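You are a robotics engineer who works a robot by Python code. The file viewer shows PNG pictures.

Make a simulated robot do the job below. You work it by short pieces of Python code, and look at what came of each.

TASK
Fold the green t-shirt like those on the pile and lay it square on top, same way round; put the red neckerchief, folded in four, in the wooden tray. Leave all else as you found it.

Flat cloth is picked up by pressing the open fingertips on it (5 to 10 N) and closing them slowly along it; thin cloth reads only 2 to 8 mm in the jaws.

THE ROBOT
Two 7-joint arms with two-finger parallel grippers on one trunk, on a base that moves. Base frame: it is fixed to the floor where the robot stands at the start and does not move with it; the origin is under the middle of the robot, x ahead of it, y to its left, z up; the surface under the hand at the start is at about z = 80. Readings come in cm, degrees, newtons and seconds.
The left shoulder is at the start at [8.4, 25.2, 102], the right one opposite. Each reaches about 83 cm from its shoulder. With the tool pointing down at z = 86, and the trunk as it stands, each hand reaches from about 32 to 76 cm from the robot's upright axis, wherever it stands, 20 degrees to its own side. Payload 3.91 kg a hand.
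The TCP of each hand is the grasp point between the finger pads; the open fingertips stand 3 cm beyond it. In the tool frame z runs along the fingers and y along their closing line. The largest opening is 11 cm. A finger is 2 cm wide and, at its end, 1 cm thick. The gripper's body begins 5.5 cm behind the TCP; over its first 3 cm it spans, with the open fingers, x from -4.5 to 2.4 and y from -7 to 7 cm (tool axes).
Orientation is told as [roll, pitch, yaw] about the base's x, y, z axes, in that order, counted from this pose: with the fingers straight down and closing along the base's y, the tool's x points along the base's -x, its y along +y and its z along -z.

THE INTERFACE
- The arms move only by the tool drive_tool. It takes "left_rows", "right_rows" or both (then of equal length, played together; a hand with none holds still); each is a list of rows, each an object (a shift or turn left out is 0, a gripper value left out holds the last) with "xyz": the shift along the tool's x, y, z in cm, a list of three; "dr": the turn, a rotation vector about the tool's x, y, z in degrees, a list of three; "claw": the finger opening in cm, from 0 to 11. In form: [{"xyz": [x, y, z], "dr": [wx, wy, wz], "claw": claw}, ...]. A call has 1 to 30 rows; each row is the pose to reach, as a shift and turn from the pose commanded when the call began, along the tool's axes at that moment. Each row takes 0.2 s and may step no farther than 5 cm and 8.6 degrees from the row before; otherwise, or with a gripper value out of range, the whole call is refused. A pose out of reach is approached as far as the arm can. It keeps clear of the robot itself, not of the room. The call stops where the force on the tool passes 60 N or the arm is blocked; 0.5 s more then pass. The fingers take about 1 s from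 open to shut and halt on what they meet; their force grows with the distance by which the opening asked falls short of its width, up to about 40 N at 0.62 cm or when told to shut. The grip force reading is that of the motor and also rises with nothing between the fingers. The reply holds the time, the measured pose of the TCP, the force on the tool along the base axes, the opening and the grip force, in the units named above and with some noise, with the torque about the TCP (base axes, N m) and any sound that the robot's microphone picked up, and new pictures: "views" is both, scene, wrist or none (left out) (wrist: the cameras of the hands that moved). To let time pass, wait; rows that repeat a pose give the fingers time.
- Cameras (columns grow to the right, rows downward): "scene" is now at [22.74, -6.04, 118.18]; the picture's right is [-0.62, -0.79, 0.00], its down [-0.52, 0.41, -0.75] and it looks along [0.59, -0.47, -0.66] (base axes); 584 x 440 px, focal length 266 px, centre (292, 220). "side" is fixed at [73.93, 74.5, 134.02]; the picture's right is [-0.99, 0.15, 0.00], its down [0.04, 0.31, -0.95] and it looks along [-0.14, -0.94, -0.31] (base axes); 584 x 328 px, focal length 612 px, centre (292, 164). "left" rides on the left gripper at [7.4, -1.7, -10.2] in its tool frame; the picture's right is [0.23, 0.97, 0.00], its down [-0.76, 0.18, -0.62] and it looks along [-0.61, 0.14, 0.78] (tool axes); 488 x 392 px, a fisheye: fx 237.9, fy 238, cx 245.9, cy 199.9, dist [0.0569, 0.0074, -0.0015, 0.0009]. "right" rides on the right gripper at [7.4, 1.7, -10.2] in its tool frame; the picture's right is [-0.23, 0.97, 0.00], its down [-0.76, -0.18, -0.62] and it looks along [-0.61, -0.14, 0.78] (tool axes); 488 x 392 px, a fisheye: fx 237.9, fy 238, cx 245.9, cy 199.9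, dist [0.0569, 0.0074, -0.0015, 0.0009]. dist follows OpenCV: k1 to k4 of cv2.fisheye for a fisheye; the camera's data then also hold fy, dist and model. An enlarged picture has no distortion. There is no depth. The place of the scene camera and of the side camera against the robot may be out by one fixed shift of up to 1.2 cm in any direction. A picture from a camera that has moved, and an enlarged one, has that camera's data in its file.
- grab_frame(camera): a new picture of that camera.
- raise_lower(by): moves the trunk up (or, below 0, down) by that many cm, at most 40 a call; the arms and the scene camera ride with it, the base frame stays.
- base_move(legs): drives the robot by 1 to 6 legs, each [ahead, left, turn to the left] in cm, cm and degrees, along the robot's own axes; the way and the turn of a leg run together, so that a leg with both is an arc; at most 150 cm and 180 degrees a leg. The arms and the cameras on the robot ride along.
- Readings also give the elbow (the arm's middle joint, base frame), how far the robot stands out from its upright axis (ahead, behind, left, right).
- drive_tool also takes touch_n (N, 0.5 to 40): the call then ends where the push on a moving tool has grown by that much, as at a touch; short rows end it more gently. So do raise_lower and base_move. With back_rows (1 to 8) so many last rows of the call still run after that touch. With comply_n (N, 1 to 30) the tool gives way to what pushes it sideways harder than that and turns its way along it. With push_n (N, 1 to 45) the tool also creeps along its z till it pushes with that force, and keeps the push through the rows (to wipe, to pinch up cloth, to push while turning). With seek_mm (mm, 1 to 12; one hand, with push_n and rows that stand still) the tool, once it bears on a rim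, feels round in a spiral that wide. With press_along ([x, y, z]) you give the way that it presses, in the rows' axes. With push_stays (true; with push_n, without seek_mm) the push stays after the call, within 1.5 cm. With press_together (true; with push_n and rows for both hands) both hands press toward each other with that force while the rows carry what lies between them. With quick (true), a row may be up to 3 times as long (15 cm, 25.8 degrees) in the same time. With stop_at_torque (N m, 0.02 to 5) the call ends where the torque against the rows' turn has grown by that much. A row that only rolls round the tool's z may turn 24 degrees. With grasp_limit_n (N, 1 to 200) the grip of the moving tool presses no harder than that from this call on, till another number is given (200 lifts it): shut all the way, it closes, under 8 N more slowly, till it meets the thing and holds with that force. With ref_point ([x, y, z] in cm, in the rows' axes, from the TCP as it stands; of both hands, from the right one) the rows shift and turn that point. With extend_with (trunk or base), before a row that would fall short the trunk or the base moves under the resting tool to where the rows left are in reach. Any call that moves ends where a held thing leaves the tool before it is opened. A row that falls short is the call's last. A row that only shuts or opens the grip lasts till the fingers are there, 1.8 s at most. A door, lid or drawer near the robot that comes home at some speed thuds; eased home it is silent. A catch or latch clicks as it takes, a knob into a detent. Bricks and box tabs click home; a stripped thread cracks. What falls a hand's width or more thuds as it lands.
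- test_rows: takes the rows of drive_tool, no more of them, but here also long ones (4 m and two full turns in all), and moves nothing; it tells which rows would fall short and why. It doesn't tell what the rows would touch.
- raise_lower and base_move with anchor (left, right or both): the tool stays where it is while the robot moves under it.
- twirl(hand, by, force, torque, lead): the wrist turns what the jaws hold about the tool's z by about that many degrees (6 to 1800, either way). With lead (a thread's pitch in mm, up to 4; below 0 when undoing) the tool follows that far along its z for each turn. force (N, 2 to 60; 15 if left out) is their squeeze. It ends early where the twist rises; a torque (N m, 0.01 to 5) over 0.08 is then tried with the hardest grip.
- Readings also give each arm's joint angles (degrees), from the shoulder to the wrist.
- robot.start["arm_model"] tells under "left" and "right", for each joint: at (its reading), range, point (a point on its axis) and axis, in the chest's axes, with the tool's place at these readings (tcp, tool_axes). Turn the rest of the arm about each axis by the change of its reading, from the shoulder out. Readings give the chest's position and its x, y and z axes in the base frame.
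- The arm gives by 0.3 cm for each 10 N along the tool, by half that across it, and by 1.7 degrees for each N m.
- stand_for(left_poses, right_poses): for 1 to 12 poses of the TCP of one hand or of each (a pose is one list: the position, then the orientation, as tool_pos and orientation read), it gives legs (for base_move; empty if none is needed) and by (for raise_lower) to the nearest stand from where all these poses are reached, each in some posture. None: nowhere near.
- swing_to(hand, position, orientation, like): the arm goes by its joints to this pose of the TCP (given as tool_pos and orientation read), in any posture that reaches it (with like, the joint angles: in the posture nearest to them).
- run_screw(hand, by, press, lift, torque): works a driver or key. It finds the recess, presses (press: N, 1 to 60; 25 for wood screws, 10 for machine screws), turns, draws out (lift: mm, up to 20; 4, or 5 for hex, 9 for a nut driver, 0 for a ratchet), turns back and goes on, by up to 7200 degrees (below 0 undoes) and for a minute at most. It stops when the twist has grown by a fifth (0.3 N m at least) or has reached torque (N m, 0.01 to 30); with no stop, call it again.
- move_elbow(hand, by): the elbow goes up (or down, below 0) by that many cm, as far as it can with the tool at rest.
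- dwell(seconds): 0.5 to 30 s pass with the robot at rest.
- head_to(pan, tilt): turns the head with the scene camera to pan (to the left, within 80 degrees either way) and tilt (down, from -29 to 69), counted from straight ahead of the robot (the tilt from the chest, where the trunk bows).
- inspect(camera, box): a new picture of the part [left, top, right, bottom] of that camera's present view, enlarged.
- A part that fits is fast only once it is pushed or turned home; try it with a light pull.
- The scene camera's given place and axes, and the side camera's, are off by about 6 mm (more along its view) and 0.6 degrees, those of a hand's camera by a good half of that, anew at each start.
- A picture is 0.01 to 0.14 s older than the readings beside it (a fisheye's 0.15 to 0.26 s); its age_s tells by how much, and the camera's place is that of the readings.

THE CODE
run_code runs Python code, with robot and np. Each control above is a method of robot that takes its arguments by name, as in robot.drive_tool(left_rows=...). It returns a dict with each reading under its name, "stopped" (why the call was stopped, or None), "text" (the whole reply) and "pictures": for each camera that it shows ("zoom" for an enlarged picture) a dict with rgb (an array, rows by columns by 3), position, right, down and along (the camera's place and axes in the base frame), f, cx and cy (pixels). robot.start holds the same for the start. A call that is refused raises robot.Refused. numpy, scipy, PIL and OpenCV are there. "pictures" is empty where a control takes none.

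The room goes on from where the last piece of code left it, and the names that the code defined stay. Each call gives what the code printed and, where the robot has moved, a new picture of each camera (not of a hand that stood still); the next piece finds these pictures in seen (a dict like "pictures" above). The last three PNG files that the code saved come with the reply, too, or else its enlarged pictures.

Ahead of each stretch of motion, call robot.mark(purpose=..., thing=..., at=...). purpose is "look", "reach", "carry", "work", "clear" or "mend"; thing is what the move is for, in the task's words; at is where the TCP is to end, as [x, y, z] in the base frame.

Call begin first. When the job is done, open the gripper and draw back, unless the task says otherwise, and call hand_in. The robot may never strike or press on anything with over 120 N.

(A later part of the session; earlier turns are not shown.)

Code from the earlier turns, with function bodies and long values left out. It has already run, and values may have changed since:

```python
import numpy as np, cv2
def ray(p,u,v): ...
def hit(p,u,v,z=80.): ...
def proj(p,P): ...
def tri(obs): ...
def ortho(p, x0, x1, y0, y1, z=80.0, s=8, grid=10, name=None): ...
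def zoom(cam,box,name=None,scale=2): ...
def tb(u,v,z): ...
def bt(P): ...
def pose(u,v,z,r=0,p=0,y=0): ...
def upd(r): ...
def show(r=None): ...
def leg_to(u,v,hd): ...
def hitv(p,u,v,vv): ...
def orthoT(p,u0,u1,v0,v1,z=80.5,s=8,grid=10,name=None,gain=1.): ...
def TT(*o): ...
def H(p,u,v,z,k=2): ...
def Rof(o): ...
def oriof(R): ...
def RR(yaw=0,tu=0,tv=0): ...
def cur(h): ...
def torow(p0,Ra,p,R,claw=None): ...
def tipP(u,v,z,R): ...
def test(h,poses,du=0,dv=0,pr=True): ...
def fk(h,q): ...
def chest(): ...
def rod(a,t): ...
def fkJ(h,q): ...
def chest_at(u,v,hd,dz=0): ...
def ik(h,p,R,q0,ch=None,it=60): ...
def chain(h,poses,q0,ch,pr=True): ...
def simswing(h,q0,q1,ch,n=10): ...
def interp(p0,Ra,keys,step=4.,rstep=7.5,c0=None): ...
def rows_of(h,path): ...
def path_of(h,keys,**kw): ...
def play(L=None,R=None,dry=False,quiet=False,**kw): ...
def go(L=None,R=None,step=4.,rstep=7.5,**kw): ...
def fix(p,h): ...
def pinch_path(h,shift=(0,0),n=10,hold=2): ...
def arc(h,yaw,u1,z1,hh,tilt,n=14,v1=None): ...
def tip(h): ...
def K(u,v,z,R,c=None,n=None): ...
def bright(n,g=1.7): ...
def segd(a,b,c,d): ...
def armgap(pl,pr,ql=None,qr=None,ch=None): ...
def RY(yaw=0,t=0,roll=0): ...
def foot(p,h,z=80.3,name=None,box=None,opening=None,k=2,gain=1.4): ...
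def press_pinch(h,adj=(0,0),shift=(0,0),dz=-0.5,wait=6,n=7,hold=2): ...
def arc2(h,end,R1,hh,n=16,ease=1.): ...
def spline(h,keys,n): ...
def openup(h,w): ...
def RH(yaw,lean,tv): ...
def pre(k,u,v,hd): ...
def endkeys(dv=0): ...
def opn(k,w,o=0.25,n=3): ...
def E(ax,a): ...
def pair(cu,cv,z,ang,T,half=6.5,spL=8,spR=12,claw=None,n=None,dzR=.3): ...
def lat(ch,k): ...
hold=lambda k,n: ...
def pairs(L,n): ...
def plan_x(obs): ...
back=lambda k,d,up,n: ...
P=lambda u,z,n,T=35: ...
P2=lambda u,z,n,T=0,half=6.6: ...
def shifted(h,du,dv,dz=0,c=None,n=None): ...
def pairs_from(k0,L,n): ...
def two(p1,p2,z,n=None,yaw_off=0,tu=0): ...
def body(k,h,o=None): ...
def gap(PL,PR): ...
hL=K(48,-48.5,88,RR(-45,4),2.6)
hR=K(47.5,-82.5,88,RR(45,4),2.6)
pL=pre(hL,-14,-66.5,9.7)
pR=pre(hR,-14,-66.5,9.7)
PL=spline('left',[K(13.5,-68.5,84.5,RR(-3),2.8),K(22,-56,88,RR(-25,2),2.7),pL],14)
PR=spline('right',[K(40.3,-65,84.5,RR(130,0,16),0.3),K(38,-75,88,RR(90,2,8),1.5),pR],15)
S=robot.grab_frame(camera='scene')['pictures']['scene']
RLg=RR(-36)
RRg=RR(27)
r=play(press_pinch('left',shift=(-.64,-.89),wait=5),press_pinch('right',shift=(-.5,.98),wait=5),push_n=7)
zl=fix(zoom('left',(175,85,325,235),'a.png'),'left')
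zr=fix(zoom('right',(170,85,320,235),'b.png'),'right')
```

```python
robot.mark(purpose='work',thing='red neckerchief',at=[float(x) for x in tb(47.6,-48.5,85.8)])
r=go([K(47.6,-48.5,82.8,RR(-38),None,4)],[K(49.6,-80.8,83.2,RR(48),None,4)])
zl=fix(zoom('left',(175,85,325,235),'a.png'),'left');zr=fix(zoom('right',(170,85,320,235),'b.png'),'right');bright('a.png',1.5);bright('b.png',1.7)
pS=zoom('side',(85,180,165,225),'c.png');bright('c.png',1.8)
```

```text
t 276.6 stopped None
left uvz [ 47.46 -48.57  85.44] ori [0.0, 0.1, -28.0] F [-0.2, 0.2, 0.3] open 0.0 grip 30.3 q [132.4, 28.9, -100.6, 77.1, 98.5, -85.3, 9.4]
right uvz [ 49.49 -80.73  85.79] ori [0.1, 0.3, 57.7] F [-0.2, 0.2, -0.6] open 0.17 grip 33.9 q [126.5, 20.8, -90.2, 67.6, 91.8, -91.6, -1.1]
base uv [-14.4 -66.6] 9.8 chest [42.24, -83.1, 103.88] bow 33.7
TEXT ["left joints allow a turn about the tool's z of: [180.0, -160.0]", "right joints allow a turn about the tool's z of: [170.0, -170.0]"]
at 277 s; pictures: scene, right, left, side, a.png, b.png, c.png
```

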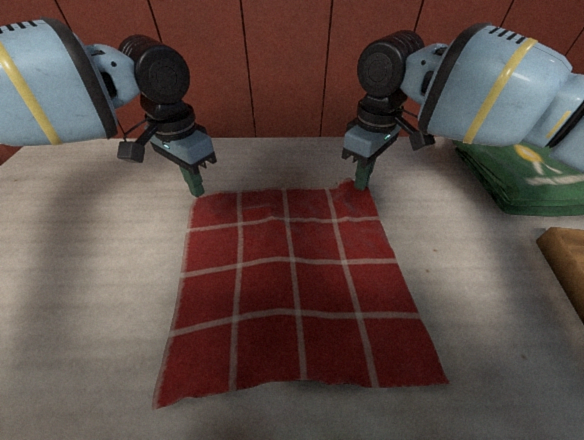

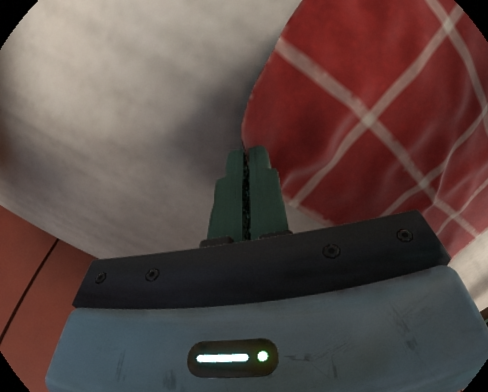

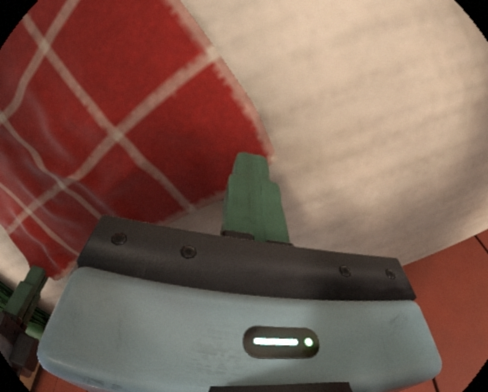

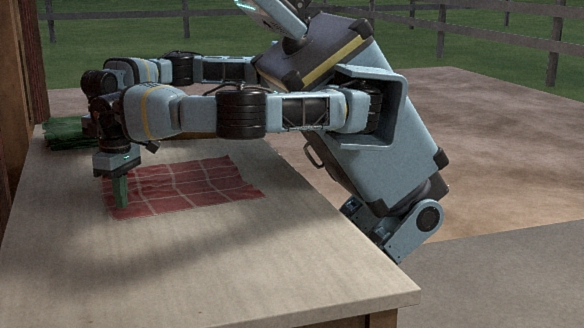

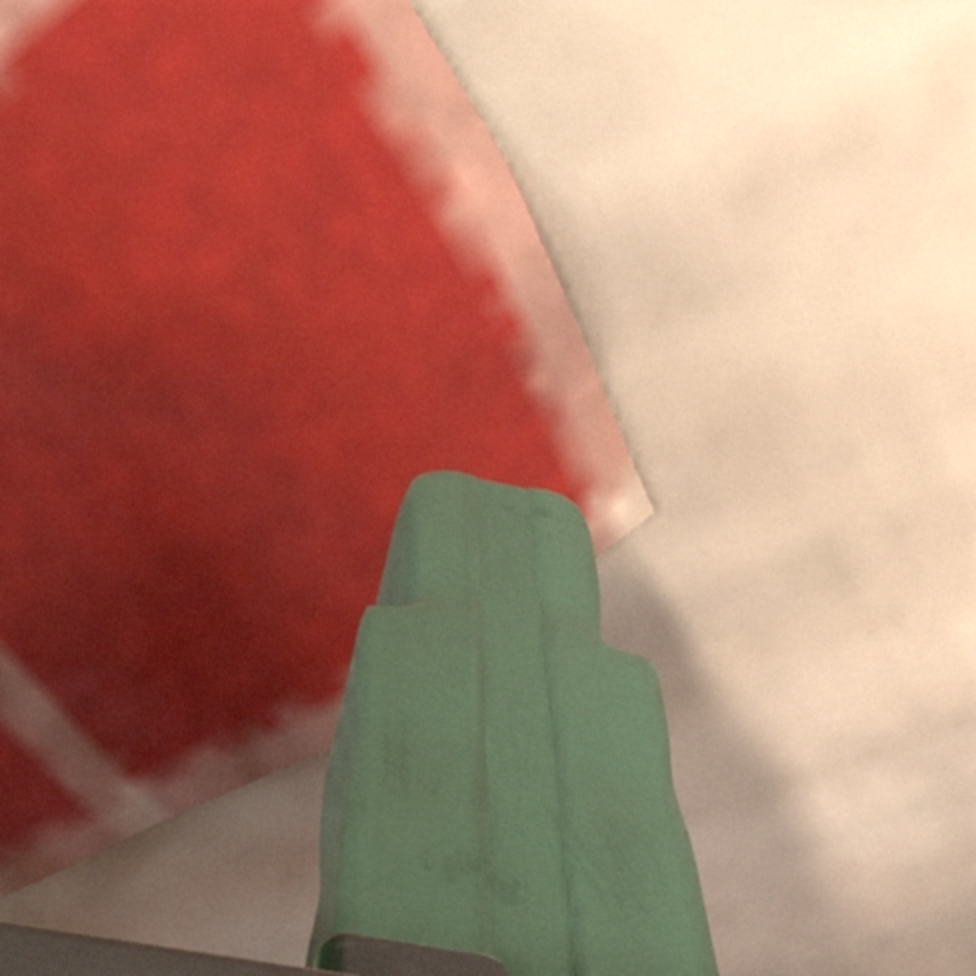

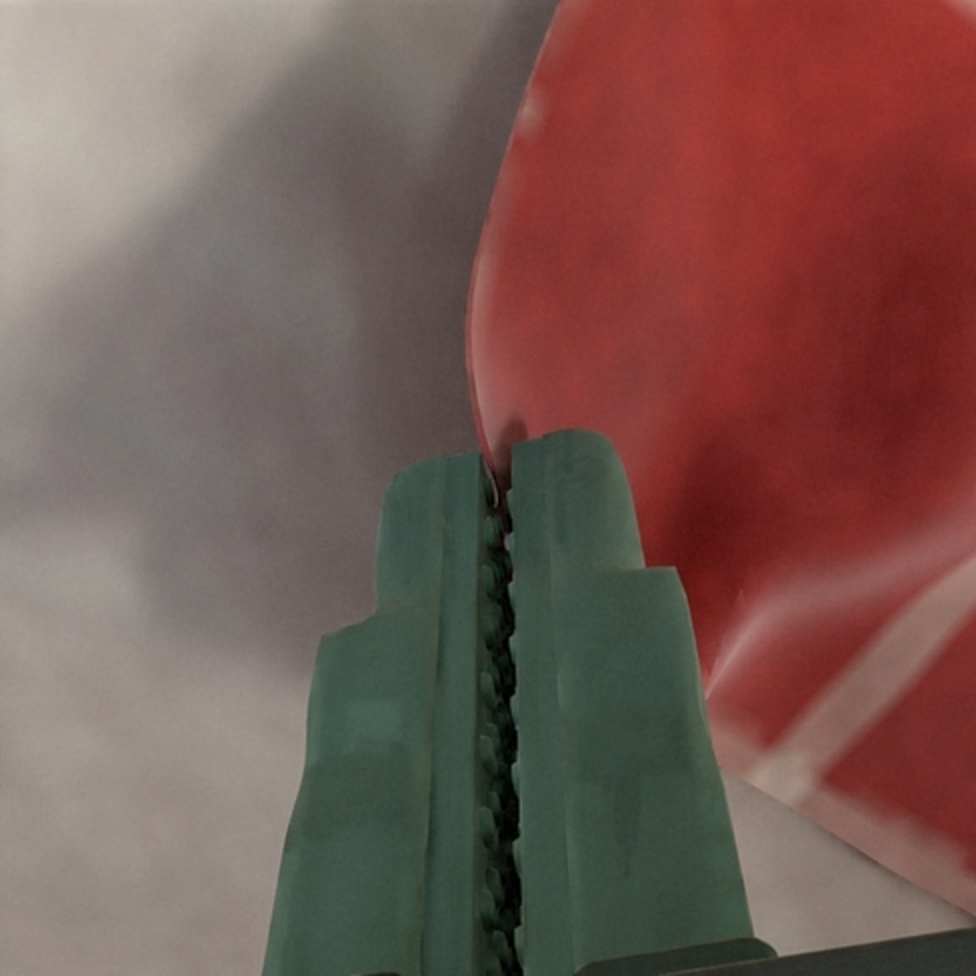

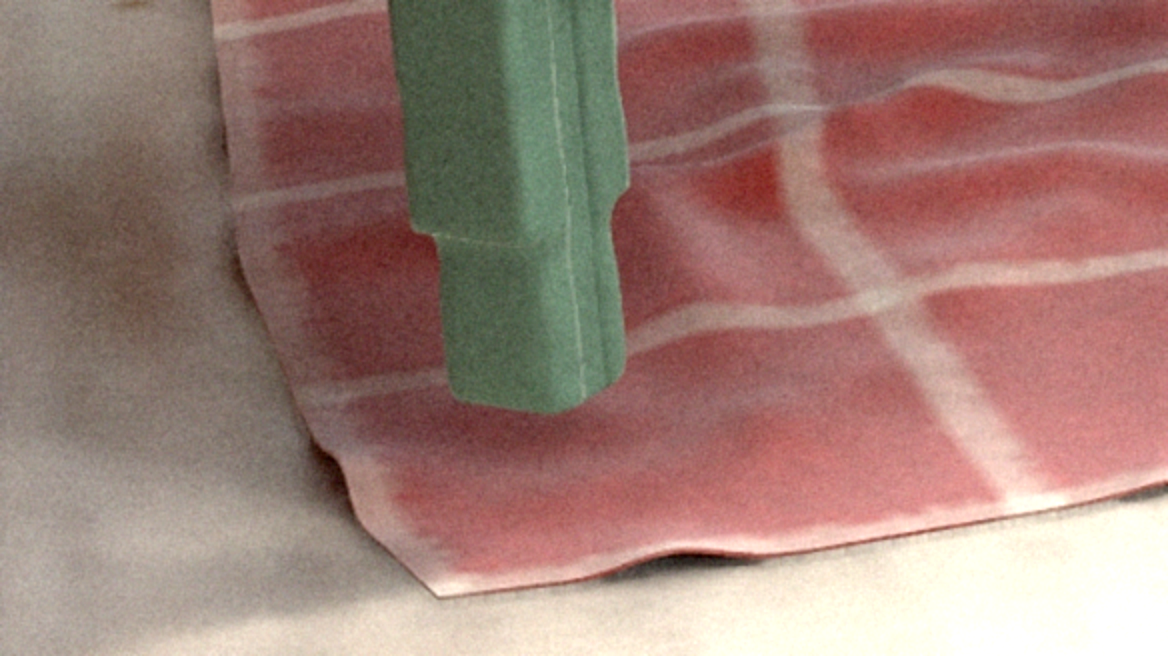

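```python
B=H(zl,653,513,80.15);print(B,H(zl,410,0,80.15),H(zl,160,820,80.15))
d=np.array([-.58,-.81]);c=B[:2]+2.7*d
robot.mark(purpose='mend',thing='red neckerchief',at=[float(x) for x in tb(c[0],c[1],83.1)])
r=go([K(c[0],c[1],81.8,RLg,3.2,3),K(c[0],c[1],80.7,RLg,3.2,2)],None,quiet=True)
zl=fix(zoom('left',(175,85,325,235)),'left');foot(zl,'left',80.2,'a.png',gain=1.4);show()
```

```text
[ 49.  -46.9  80.2] [ 42.7 -47.2  80.2] [ 50.7 -55.1  80.2]
TEXT ["left joints allow a turn about the tool's z of: [180.0, -160.0]"]
t 278.0 stopped None
left uvz [ 47.52 -49.05  83.65] ori [-0.4, -0.2, -26.8] F [-0.2, -0.1, 0.5] open 3.19 grip 0.0 q [130.5, 28.5, -100.7, 77.1, 97.5, -83.6, 11.0]
right uvz [ 49.51 -80.74  85.8 ] ori [0.1, 0.3, 57.7] F [-0.2, 0.4, -0.7] open 0.17 grip 34.7 q [126.5, 20.8, -90.2, 67.5, 91.8, -91.6, -1.1]
base uv [-14.4 -66.6] 9.8 chest [42.25, -83.1, 103.88] bow 33.7
at 278 s; pictures: scene, left, side, a.png
```

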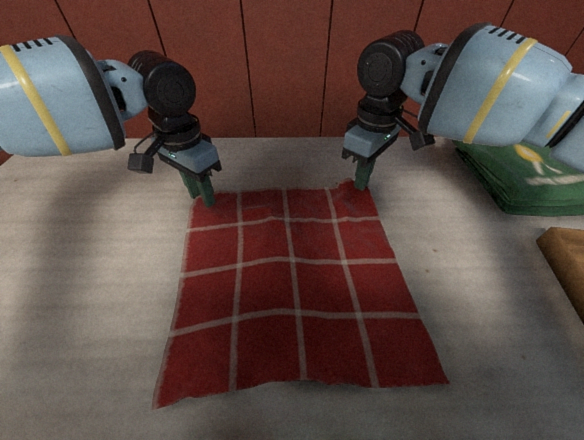

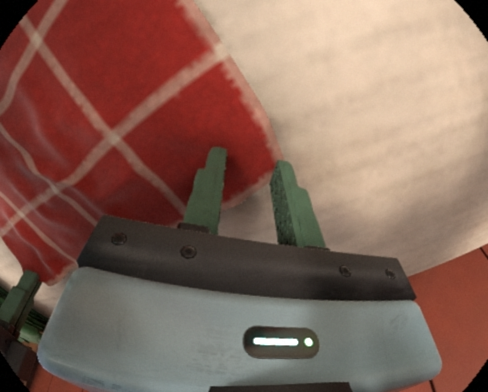

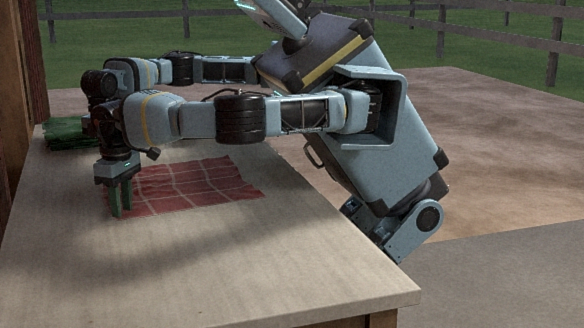

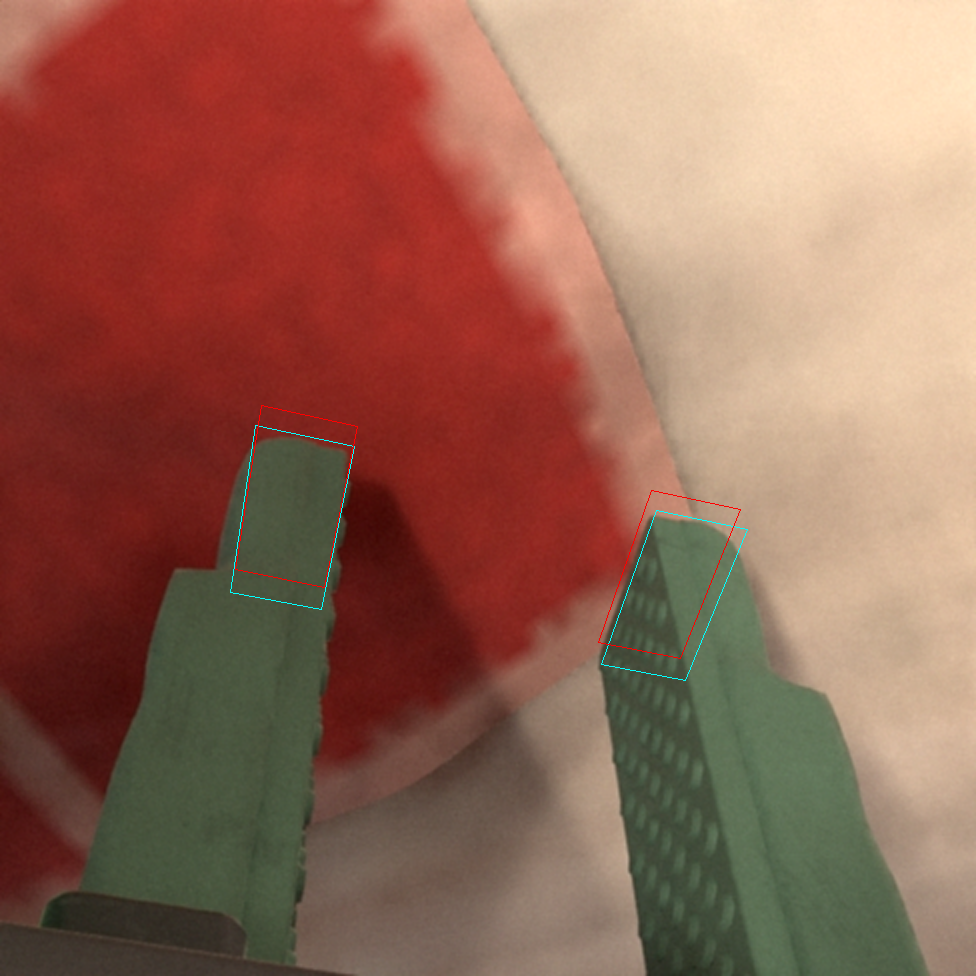

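```python
r=play(press_pinch('left',shift=tuple(1.1*d),wait=5,n=9),None,push_n=8)
zl=fix(zoom('left',(175,85,325,235),'a.png'),'left');bright('a.png',1.5)
S=robot.grab_frame(camera='scene')['pictures']['scene']
orthoT(S,8,58,-90,-44,z=80.2,s=19,grid=2,name='b.png',gain=1.7)
def CK(side,u,v,z,s,ang=5,c=None,n=None,T=42):
    "corner grip through a fold toward the robot, s from 0 to 1"
    g=1 if side=='left' else -1
    yaw=ang-g*(43+90*s)
    tu=np.interp(s,[0,.5,1],[0,6,T*.72]);tv=-g*np.interp(s,[0,.5,1],[0,20,T*.68])
    a=np.radians(ang);return K(u,v,z,RR(yaw,tu*np.cos(a)-tv*np.sin(a),tu*np.sin(a)+tv*np.cos(a)),c,n)
for bu in(-24,-27,-30):
    ch=chest_at(bu,-68,9.7);print(bu)
    armgap(CK('left',31.5,-51,94.5,.5),CK('right',34,-82.5,94.8,.5),ch=ch)
    armgap(CK('left',15.8,-53,81.2,1),CK('right',17.7,-84,81.5,1),ch=ch)
    armgap(CK('left',13.8,-51,83.5,1),CK('right',15.7,-86,83.8,1),ch=ch)
```

```text
t 281.4 stopped None
left uvz [ 46.92 -49.95  83.03] ori [-0.2, -0.1, -26.6] F [0.1, 1.6, 7.9] open 0.17 grip 28.1 q [129.7, 28.1, -100.4, 78.4, 96.6, -83.3, 13.1]
right uvz [ 49.46 -80.74  85.83] ori [0.1, 0.3, 57.7] F [-0.3, 0.2, -0.4] open 0.17 grip 34.5 q [126.5, 20.8, -90.2, 67.5, 91.8, -91.6, -1.1]
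base uv [-14.4 -66.6] 9.8 chest [42.2, -83.11, 103.89] bow 33.6
TEXT ["left joints allow a turn about the tool's z of: [180.0, -160.0]"]
-24
err 0.0 0.0 [133.  47. -81. 100. 104. -83. -27.] [133.  39. -82.  90. 106. -85. -40.] fore-fore 46.6 foreL-handR 43.7 handL-foreR 43.9 hand-hand 33.6
err 10.4 4.3 [113.  70. -93. 142.  43. -60. -34.] [109.  71. -87. 142.  56. -52. -54.] fore-fore 55.1 foreL-handR 46.6 handL-foreR 46.7 hand-hand 33.8
err 14.8 7.8 [118.  81. -93. 142.  52. -58. -40.] [112.  79. -84. 142.  65. -51. -60.] fore-fore 63.7 foreL-handR 53.1 handL-foreR 52.0 hand-hand 37.8
-27
err 0.0 0.0 [134.  43. -82.  93. 104. -84. -32.] [134.  35. -83.  81. 107. -85. -45.] fore-fore 46.6 foreL-handR 43.7 handL-foreR 43.9 hand-hand 33.6
err 5.3 0.0 [115.  67. -93. 142.  46. -59. -36.] [110.  69. -86. 141.  59. -51. -58.] fore-fore 52.2 foreL-handR 45.7 handL-foreR 46.0 hand-hand 33.8
err 9.2 2.9 [118.  75. -91. 142.  53. -58. -41.] [112.  75. -83. 142.  66. -52. -62.] fore-fore 59.0 foreL-handR 50.8 handL-foreR 50.4 hand-hand 37.8
-30
err 0.0 0.0 [134.  39. -83.  84. 104. -84. -36.] [134.  31. -84.  72. 107. -86. -50.] fore-fore 46.6 foreL-handR 43.7 handL-foreR 43.9 hand-hand 33.6
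err 0.5 0.0 [116.  64. -94. 142.  48. -56. -39.] [110.  66. -85. 136.  63. -51. -62.] fore-fore 51.2 foreL-handR 45.4 handL-foreR 46.0 hand-hand 33.8
err 4.2 0.0 [119.  71. -91. 142.  55. -57. -42.] [112.  72. -83. 140.  68. -51. -65.] fore-fore 56.2 foreL-handR 49.6 handL-foreR 49.7 hand-hand 37.8
at 281 s; pictures: scene, left, side, a.png, b.png
```

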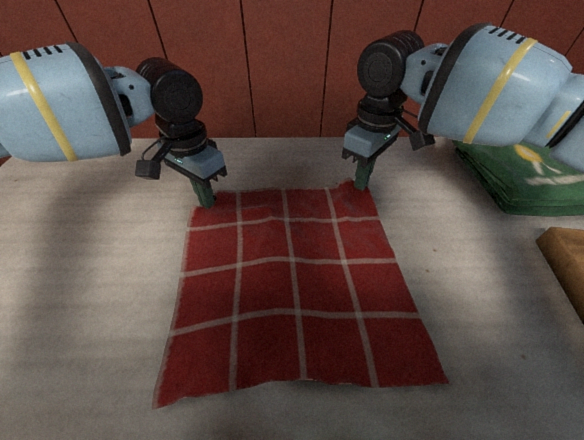

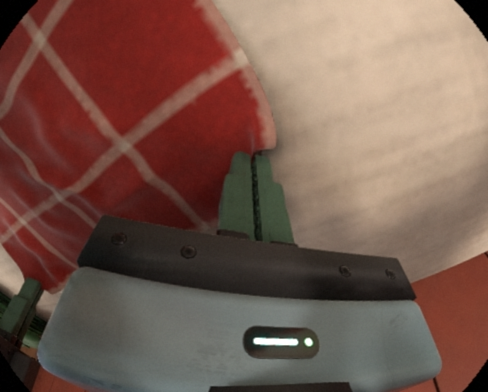

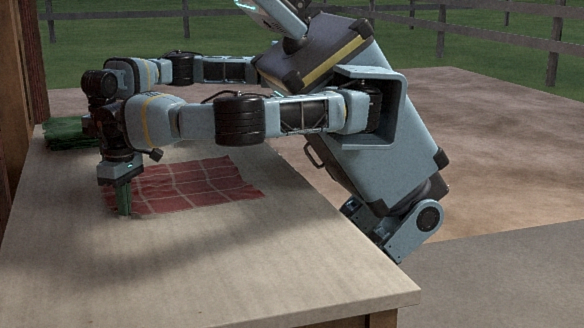

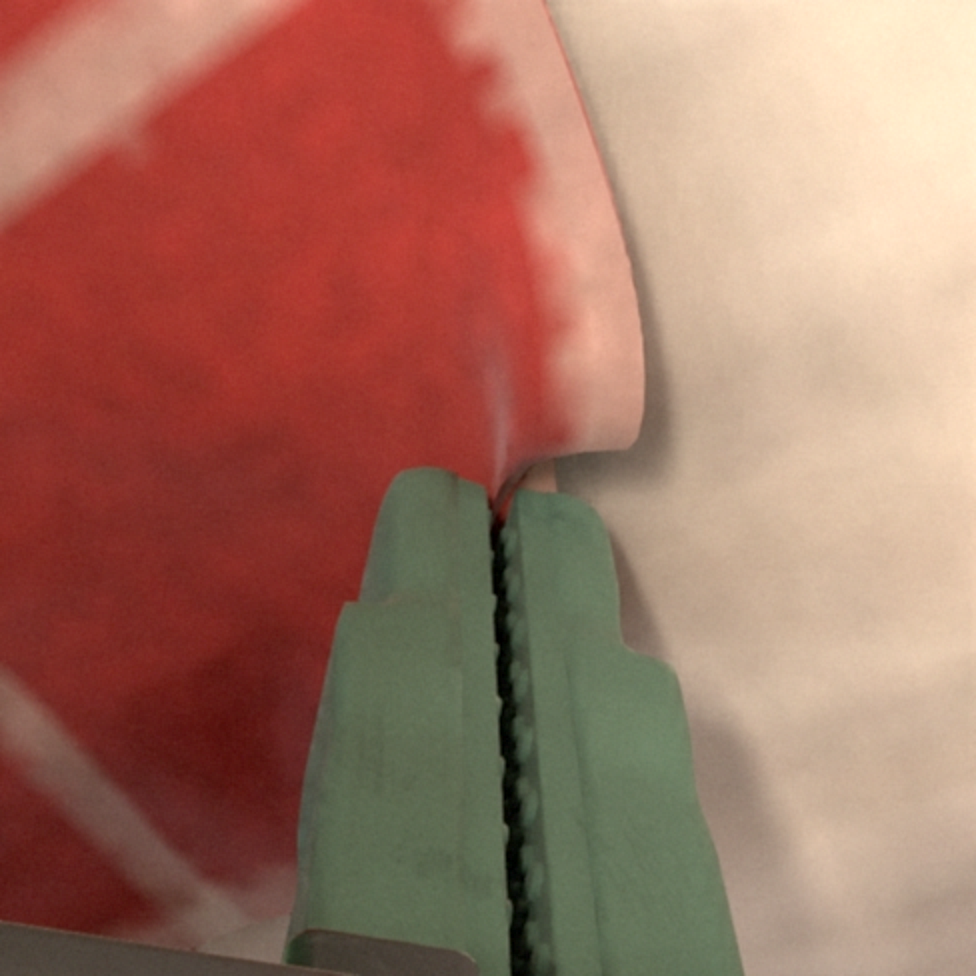

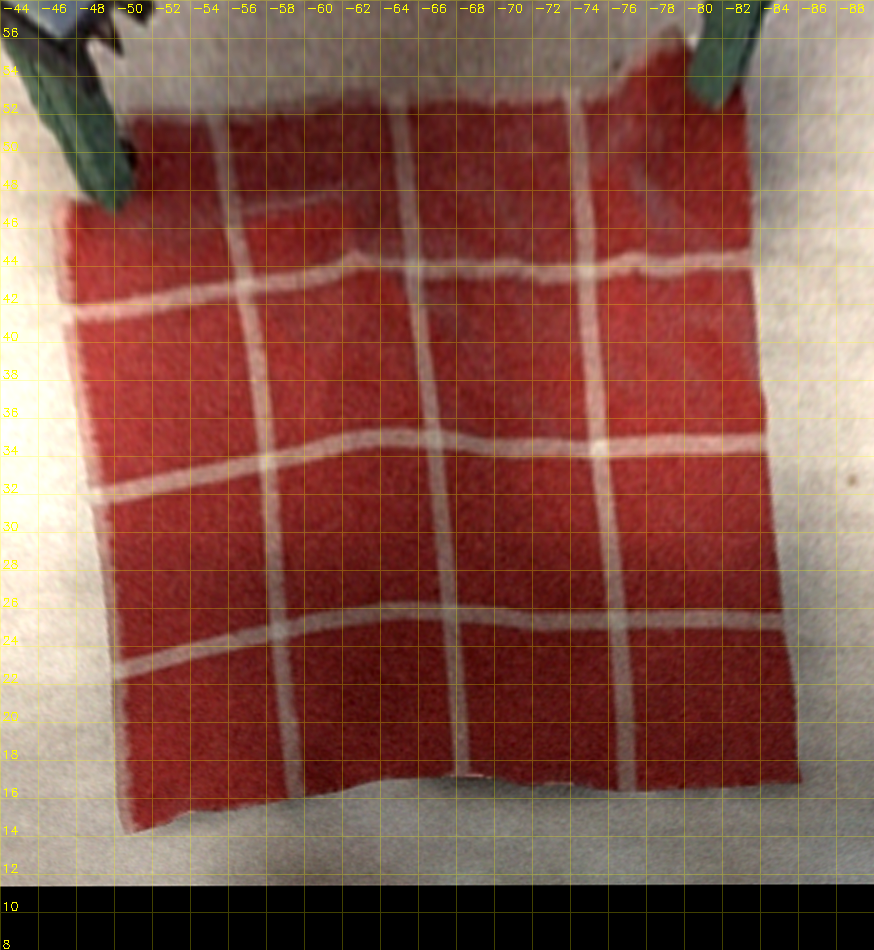

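```python
PL=spline('left',[CK('left',45.2,-50.1,83,.07),CK('left',39,-50.8,88.5,.28),CK('left',32,-51.7,94.2,.5)],14)
PR=spline('right',[CK('right',47.4,-81,84.6,.07),CK('right',41,-81.6,89.6,.28),CK('right',33.8,-82.5,95.2,.5)],14)
r=play(PL,PR,dry=True)
if 'every row' in r['text']:
    robot.mark(purpose='work',thing='red neckerchief',at=[float(x) for x in PL[-1][0]])
    r=play(PL,PR)
    if r['stopped'] is None and min(r['left_opening'],r['right_opening'])>.08:
        r=upd(robot.base_move(legs=[leg_to(-31.5,-68.5,9.7)],anchor='both'));show(r)
        pS=zoom('side',(90,100,290,240),'c.png');bright('c.png',1.6)
        zS=zoom('scene',(170,100,420,300),'a.png');bright('a.png',1.7)
```

```text
14 rows: every row is in reach
t 282.2 stopped stopped in row 3 (left hand): the held thing left the tool; the commanded pose is now the measured one
left uvz [ 45.17 -49.99  85.47] ori [-1.1, -2.4, -34.3] F [-0.5, -0.1, 0.4] open 0.0 grip 13.2 q [131.3, 31.8, -98.2, 85.0, 97.2, -83.6, 8.3]
right uvz [ 47.15 -81.25  87.82] ori [1.2, -3.1, 64.7] F [0.1, 0.2, -0.4] open 0.17 grip 34.2 q [127.7, 26.6, -88.8, 77.4, 93.9, -90.4, -4.0]
base uv [-14.4 -66.6] 9.8 chest [42.2, -83.11, 103.99] bow 33.6
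TEXT ["left joints allow a turn about the tool's z of: [180.0, -160.0]", "right joints allow a turn about the tool's z of: [170.0, -160.0]", 'stopped in row 3 (left hand): the held thing left the tool; the commanded pose is now the measured one']
at 282 s; pictures: scene, right, left, side
```

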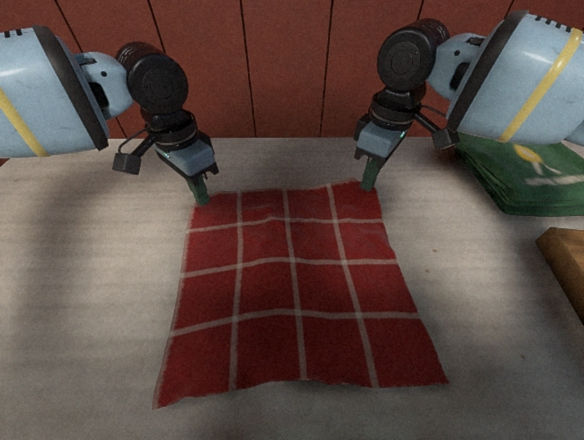

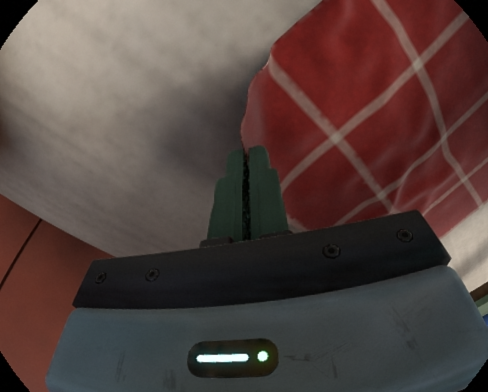

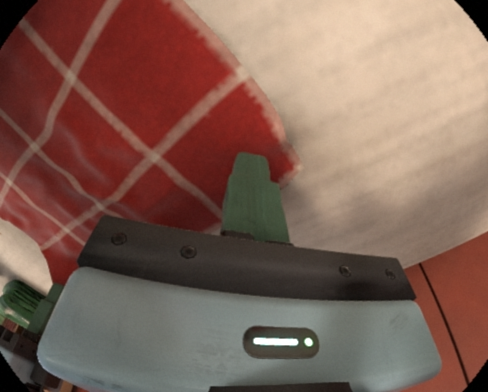

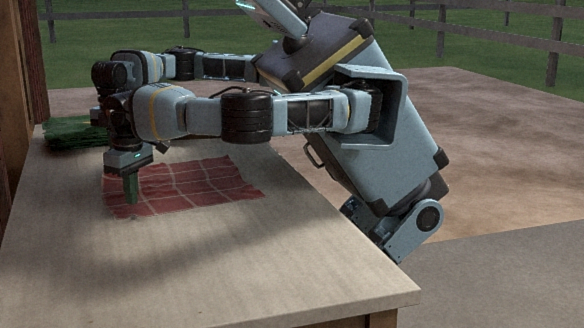

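```python
zl=fix(zoom('left',(175,70,345,240),'a.png'),'left');bright('a.png',1.4)
pS=zoom('side',(85,180,165,225),'c.png');bright('c.png',1.8)
orthoT(zl,38,54,-60,-43,z=80.2,s=50,grid=1,name='b.png',gain=1.3)
```

```text
at 282 s; pictures: a.png, c.png, b.png
```

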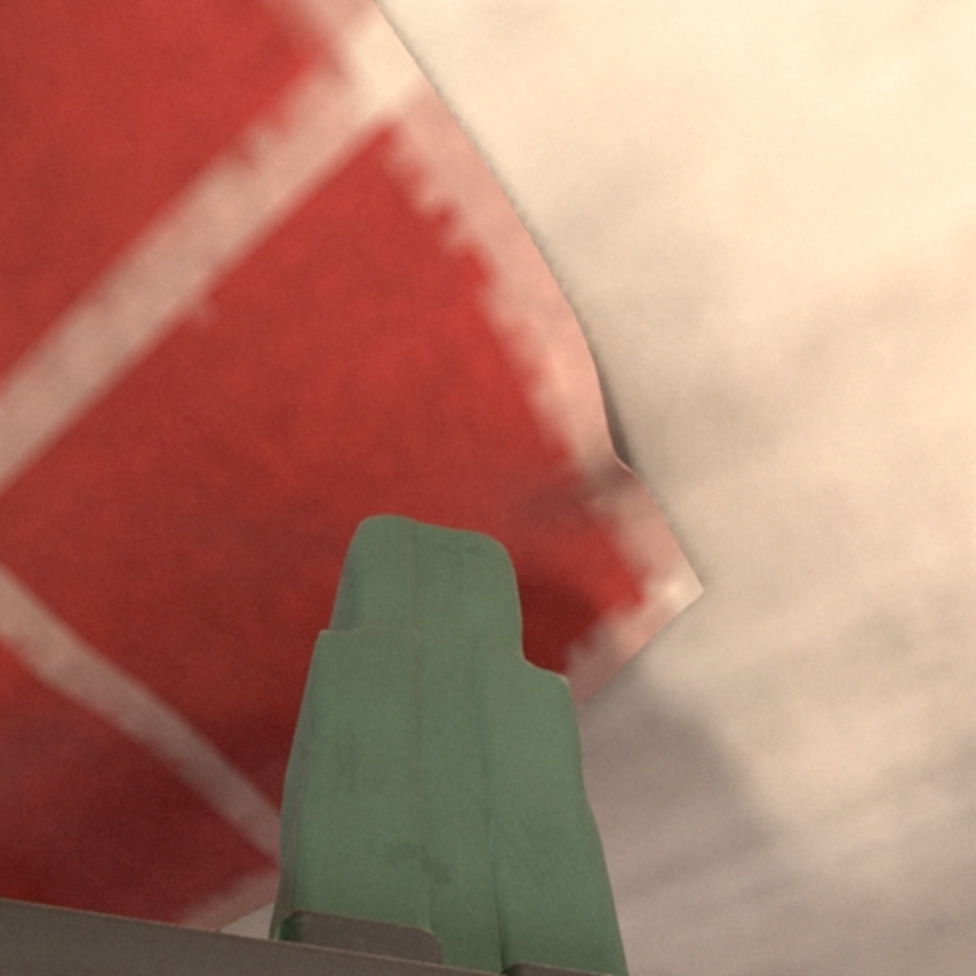

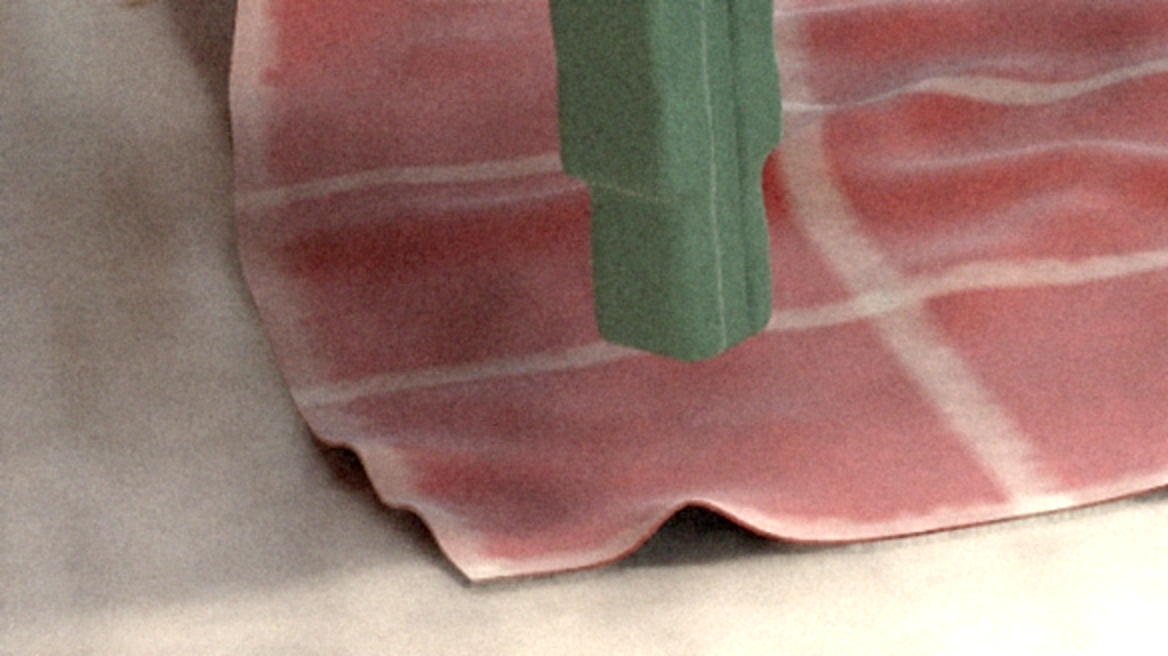

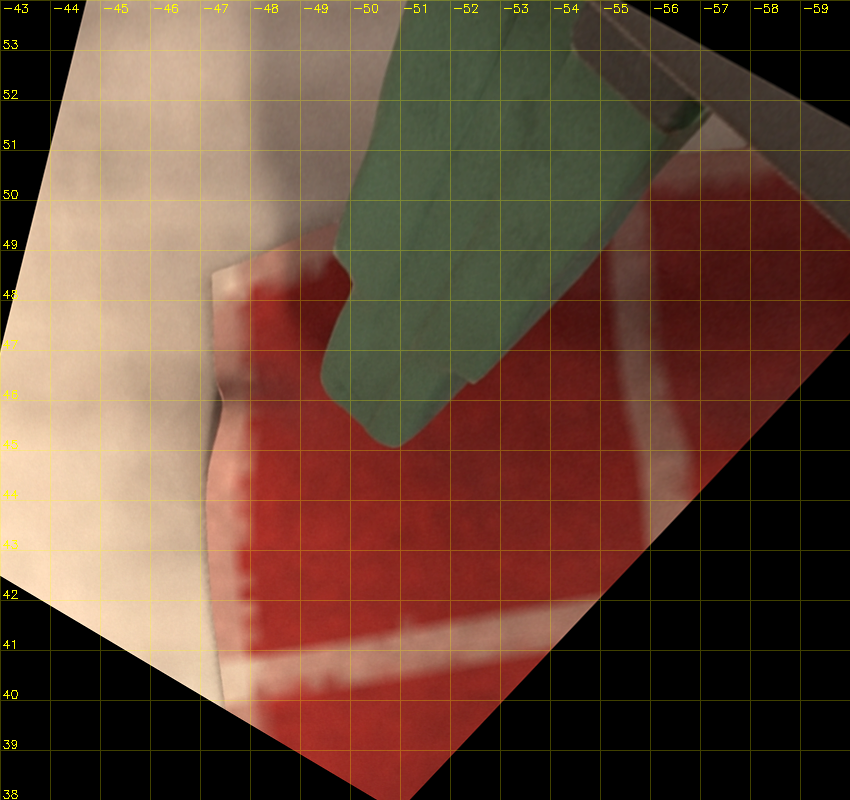

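```python
RLg=RR(-83)
robot.mark(purpose='mend',thing='red neckerchief',at=[float(x) for x in tb(46.1,-48.3,83.1)])
PL=spline('left',[K(46.1,-48.4,82.4,RR(-76),3.4),K(46.1,-48.3,80.7,RLg,3.4)],8)
PL=[(p,R,min(3.4,3.4*(i+1)/4)) for i,(p,R,c) in enumerate(PL)]
r=play(PL,None,quiet=True)
zl=fix(zoom('left',(175,85,325,235)),'left');foot(zl,'left',80.2,'b.png',gain=1.4)
r=play(press_pinch('left',shift=(-.7,-.09),wait=5,n=9),None,push_n=8)
zl=fix(zoom('left',(175,85,325,235),'a.png'),'left');bright('a.png',1.5)
pS=zoom('side',(85,180,165,225),'c.png');bright('c.png',1.8)
```

```text
TEXT ["left joints allow a turn about the tool's z of: [130.0, -200.0]"]
t 288.0 stopped None
left uvz [ 45.52 -48.43  83.  ] ori [0.1, -0.1, -73.6] F [1.1, 0.1, 8.5] open 0.2 grip 26.7 q [128.2, 32.0, -97.7, 83.4, 94.0, -84.7, -32.4]
right uvz [ 47.14 -81.25  87.81] ori [1.3, -3.0, 64.6] F [0.1, -0.1, -0.3] open 0.17 grip 34.0 q [127.7, 26.5, -88.8, 77.3, 93.9, -90.5, -4.0]
base uv [-14.4 -66.6] 9.8 chest [42.18, -83.15, 103.98] bow 33.6
TEXT ["left joints allow a turn about the tool's z of: [140.0, -200.0]"]
at 288 s; pictures: scene, left, side, b.png, a.png, c.png
```

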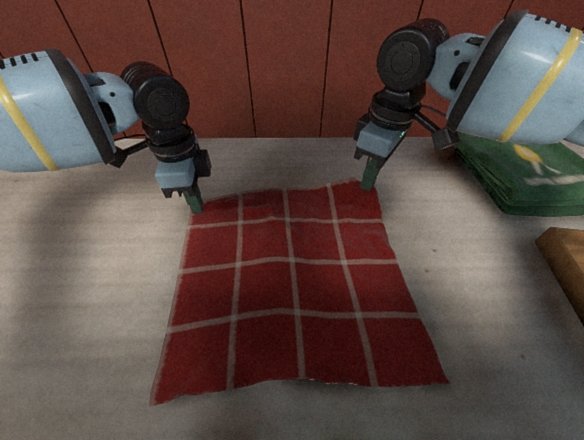

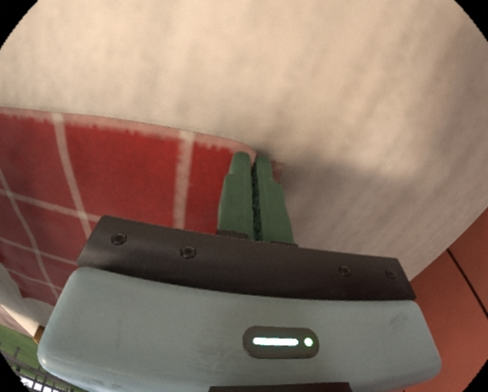

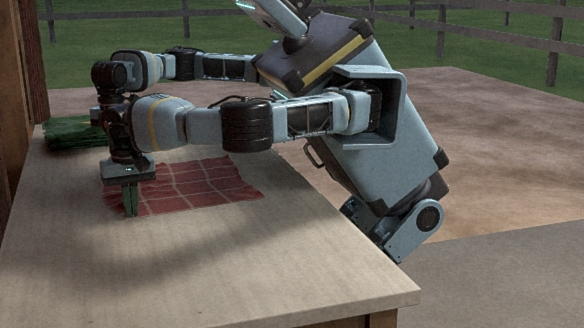

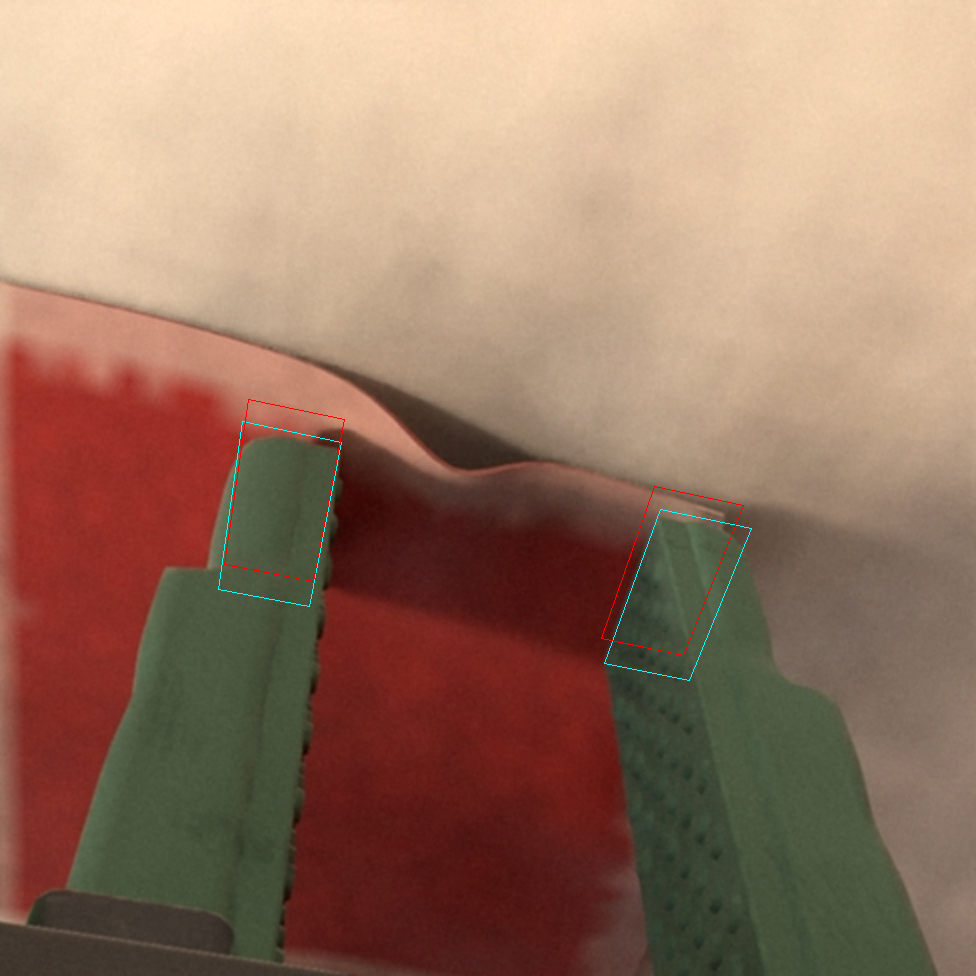

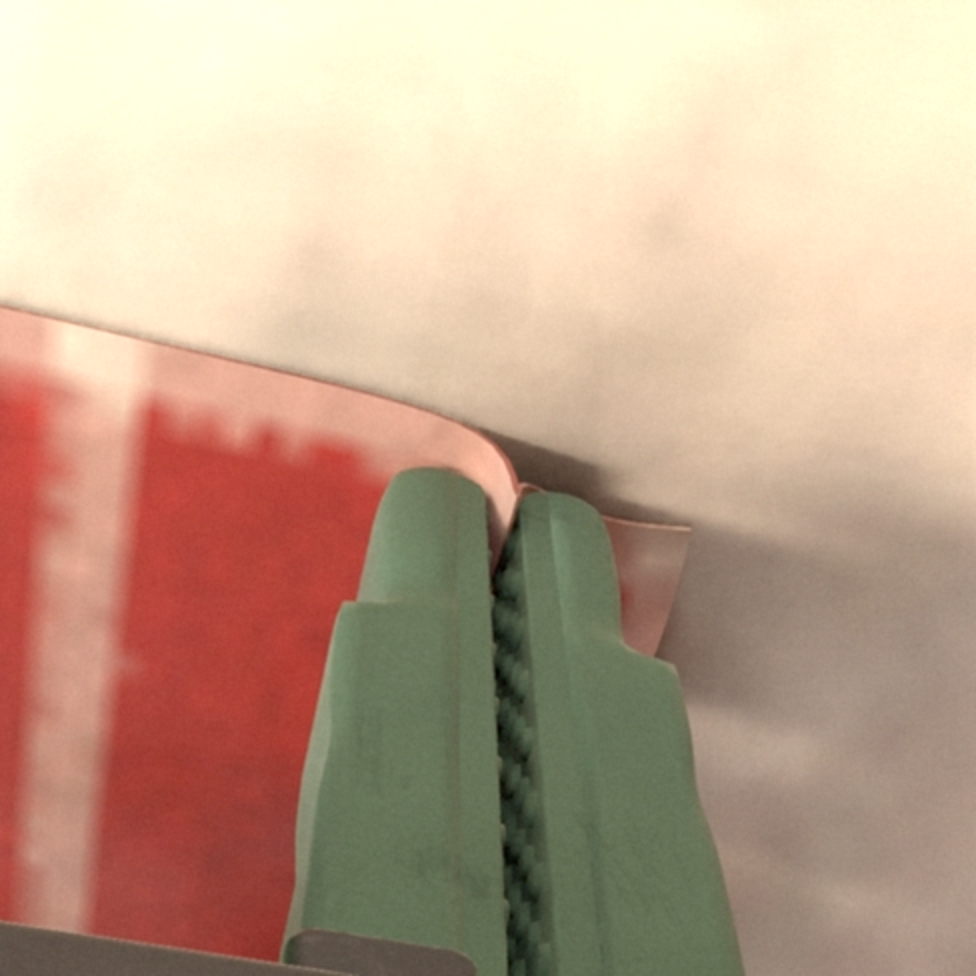

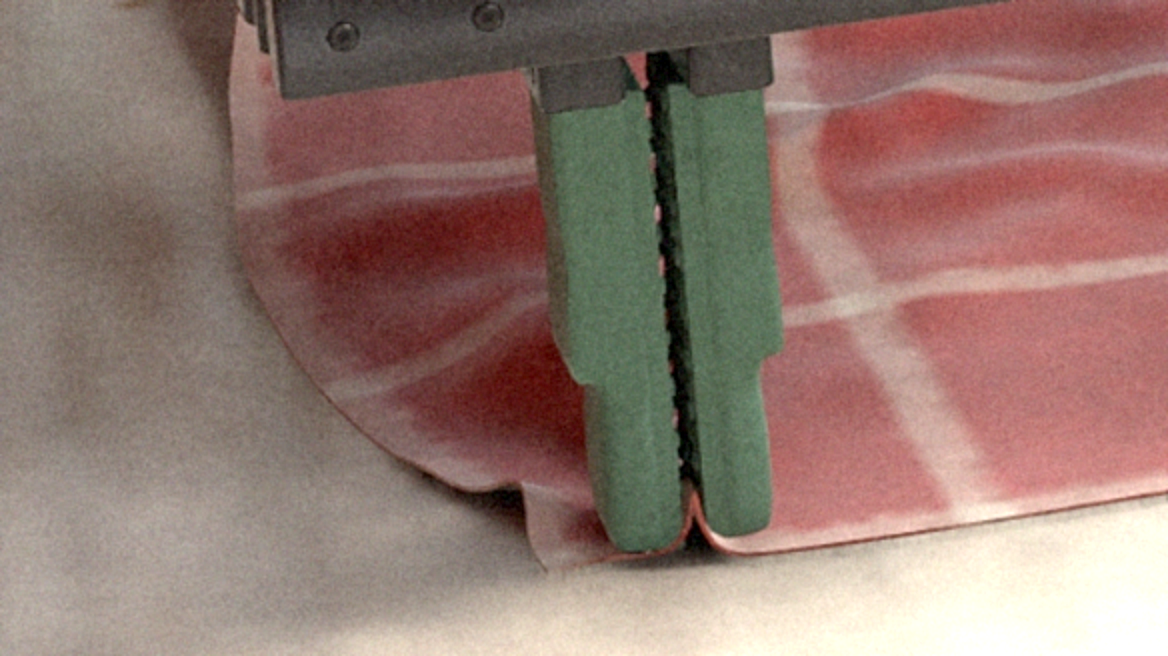

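```python
print('stripe',H(zl,105,335,80.15),'corner',H(zl,690,528,80.2),tip('left'))
def LK(u,v,z,T,sp=0,c=None,n=None,ang=5):
    a=np.radians(ang);tu,tv=T,-sp
    return K(u,v,z,RR(ang-90,tu*np.cos(a)-tv*np.sin(a),tu*np.sin(a)+tv*np.cos(a)),c,n)
PL=spline('left',[LK(44.2,-48.5,82.6,0),LK(38,-49.1,88,3,2),LK(31.6,-49.7,93.4,8,4)],14)
PR=spline('right',[CK('right',46,-81.3,85.7,.1),CK('right',40.3,-81.8,90.2,.29),CK('right',33.8,-82.4,95.2,.5)],14)
print([round(float(np.linalg.norm((a[0]+3*a[1][:,2])-(b[0]+3*b[1][:,2]))),1) for a,b in zip(PL,PR)])
r=play(PL,PR,dry=True)
if 'every row' in r['text']:
    robot.mark(purpose='work',thing='red neckerchief',at=[float(x) for x in PL[-1][0]])
    r=play(PL,PR)
    if r['stopped'] is None and min(r['left_opening'],r['right_opening'])>.08:
        r=upd(robot.base_move(legs=[leg_to(-31.5,-68.5,9.7)],anchor='both'));show(r)
        pS=zoom('side',(90,100,290,240),'c.png');bright('c.png',1.6)
        zS=zoom('scene',(170,100,420,300),'a.png');bright('a.png',1.7)
```

```text
stripe [ 41.3 -47.3  80.2] corner [ 47.4 -47.3  80.2] [ 45.52629664 -48.43671914  80.00000914]
[33.2, 33.2, 33.2, 33.1, 33.1, 33.0, 33.0, 32.9, 32.9, 32.9, 32.9, 32.8, 32.8, 32.8]
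14 rows: every row is in reach
t 291.3 stopped None
left uvz [ 31.08 -49.52  95.98] ori [7.8, -4.1, -75.2] F [-0.4, 0.7, 0.2] open 0.2 grip 26.1 q [141.7, 46.4, -88.1, 120.9, 100.9, -90.9, -9.4]
right uvz [ 33.61 -83.48  97.96] ori [-5.5, -20.0, 103.8] F [0.1, 0.3, -0.3] open 0.17 grip 34.3 q [129.6, 49.6, -73.5, 113.5, 106.1, -87.0, -26.2]
base uv [-14.4 -66.6] 9.8 chest [42.23, -83.11, 104.02] bow 33.6
TEXT ["left joints allow a turn about the tool's z of: [160.0, -180.0]", "right joints allow a turn about the tool's z of: [200.0, -140.0]"]
t 295.8 stopped None
left uvz [ 30.78 -49.15  95.92] ori [7.8, -3.9, -74.8] F [-0.3, 0.5, 0.1] open 0.2 grip 26.8 q [137.7, 33.0, -91.1, 80.2, 96.4, -90.3, -37.1]
right uvz [ 33.58 -83.02  97.92] ori [-5.6, -20.1, 104.1] F [0.0, -0.2, -0.3] open 0.17 grip 34.3 q [129.8, 27.2, -76.0, 66.9, 100.8, -90.5, -51.0]
base uv [-31.2 -68.8] 10.0 chest [25.53, -87.89, 104.07] bow 33.5
at 296 s; pictures: scene, right, left, side, c.png, a.png
```

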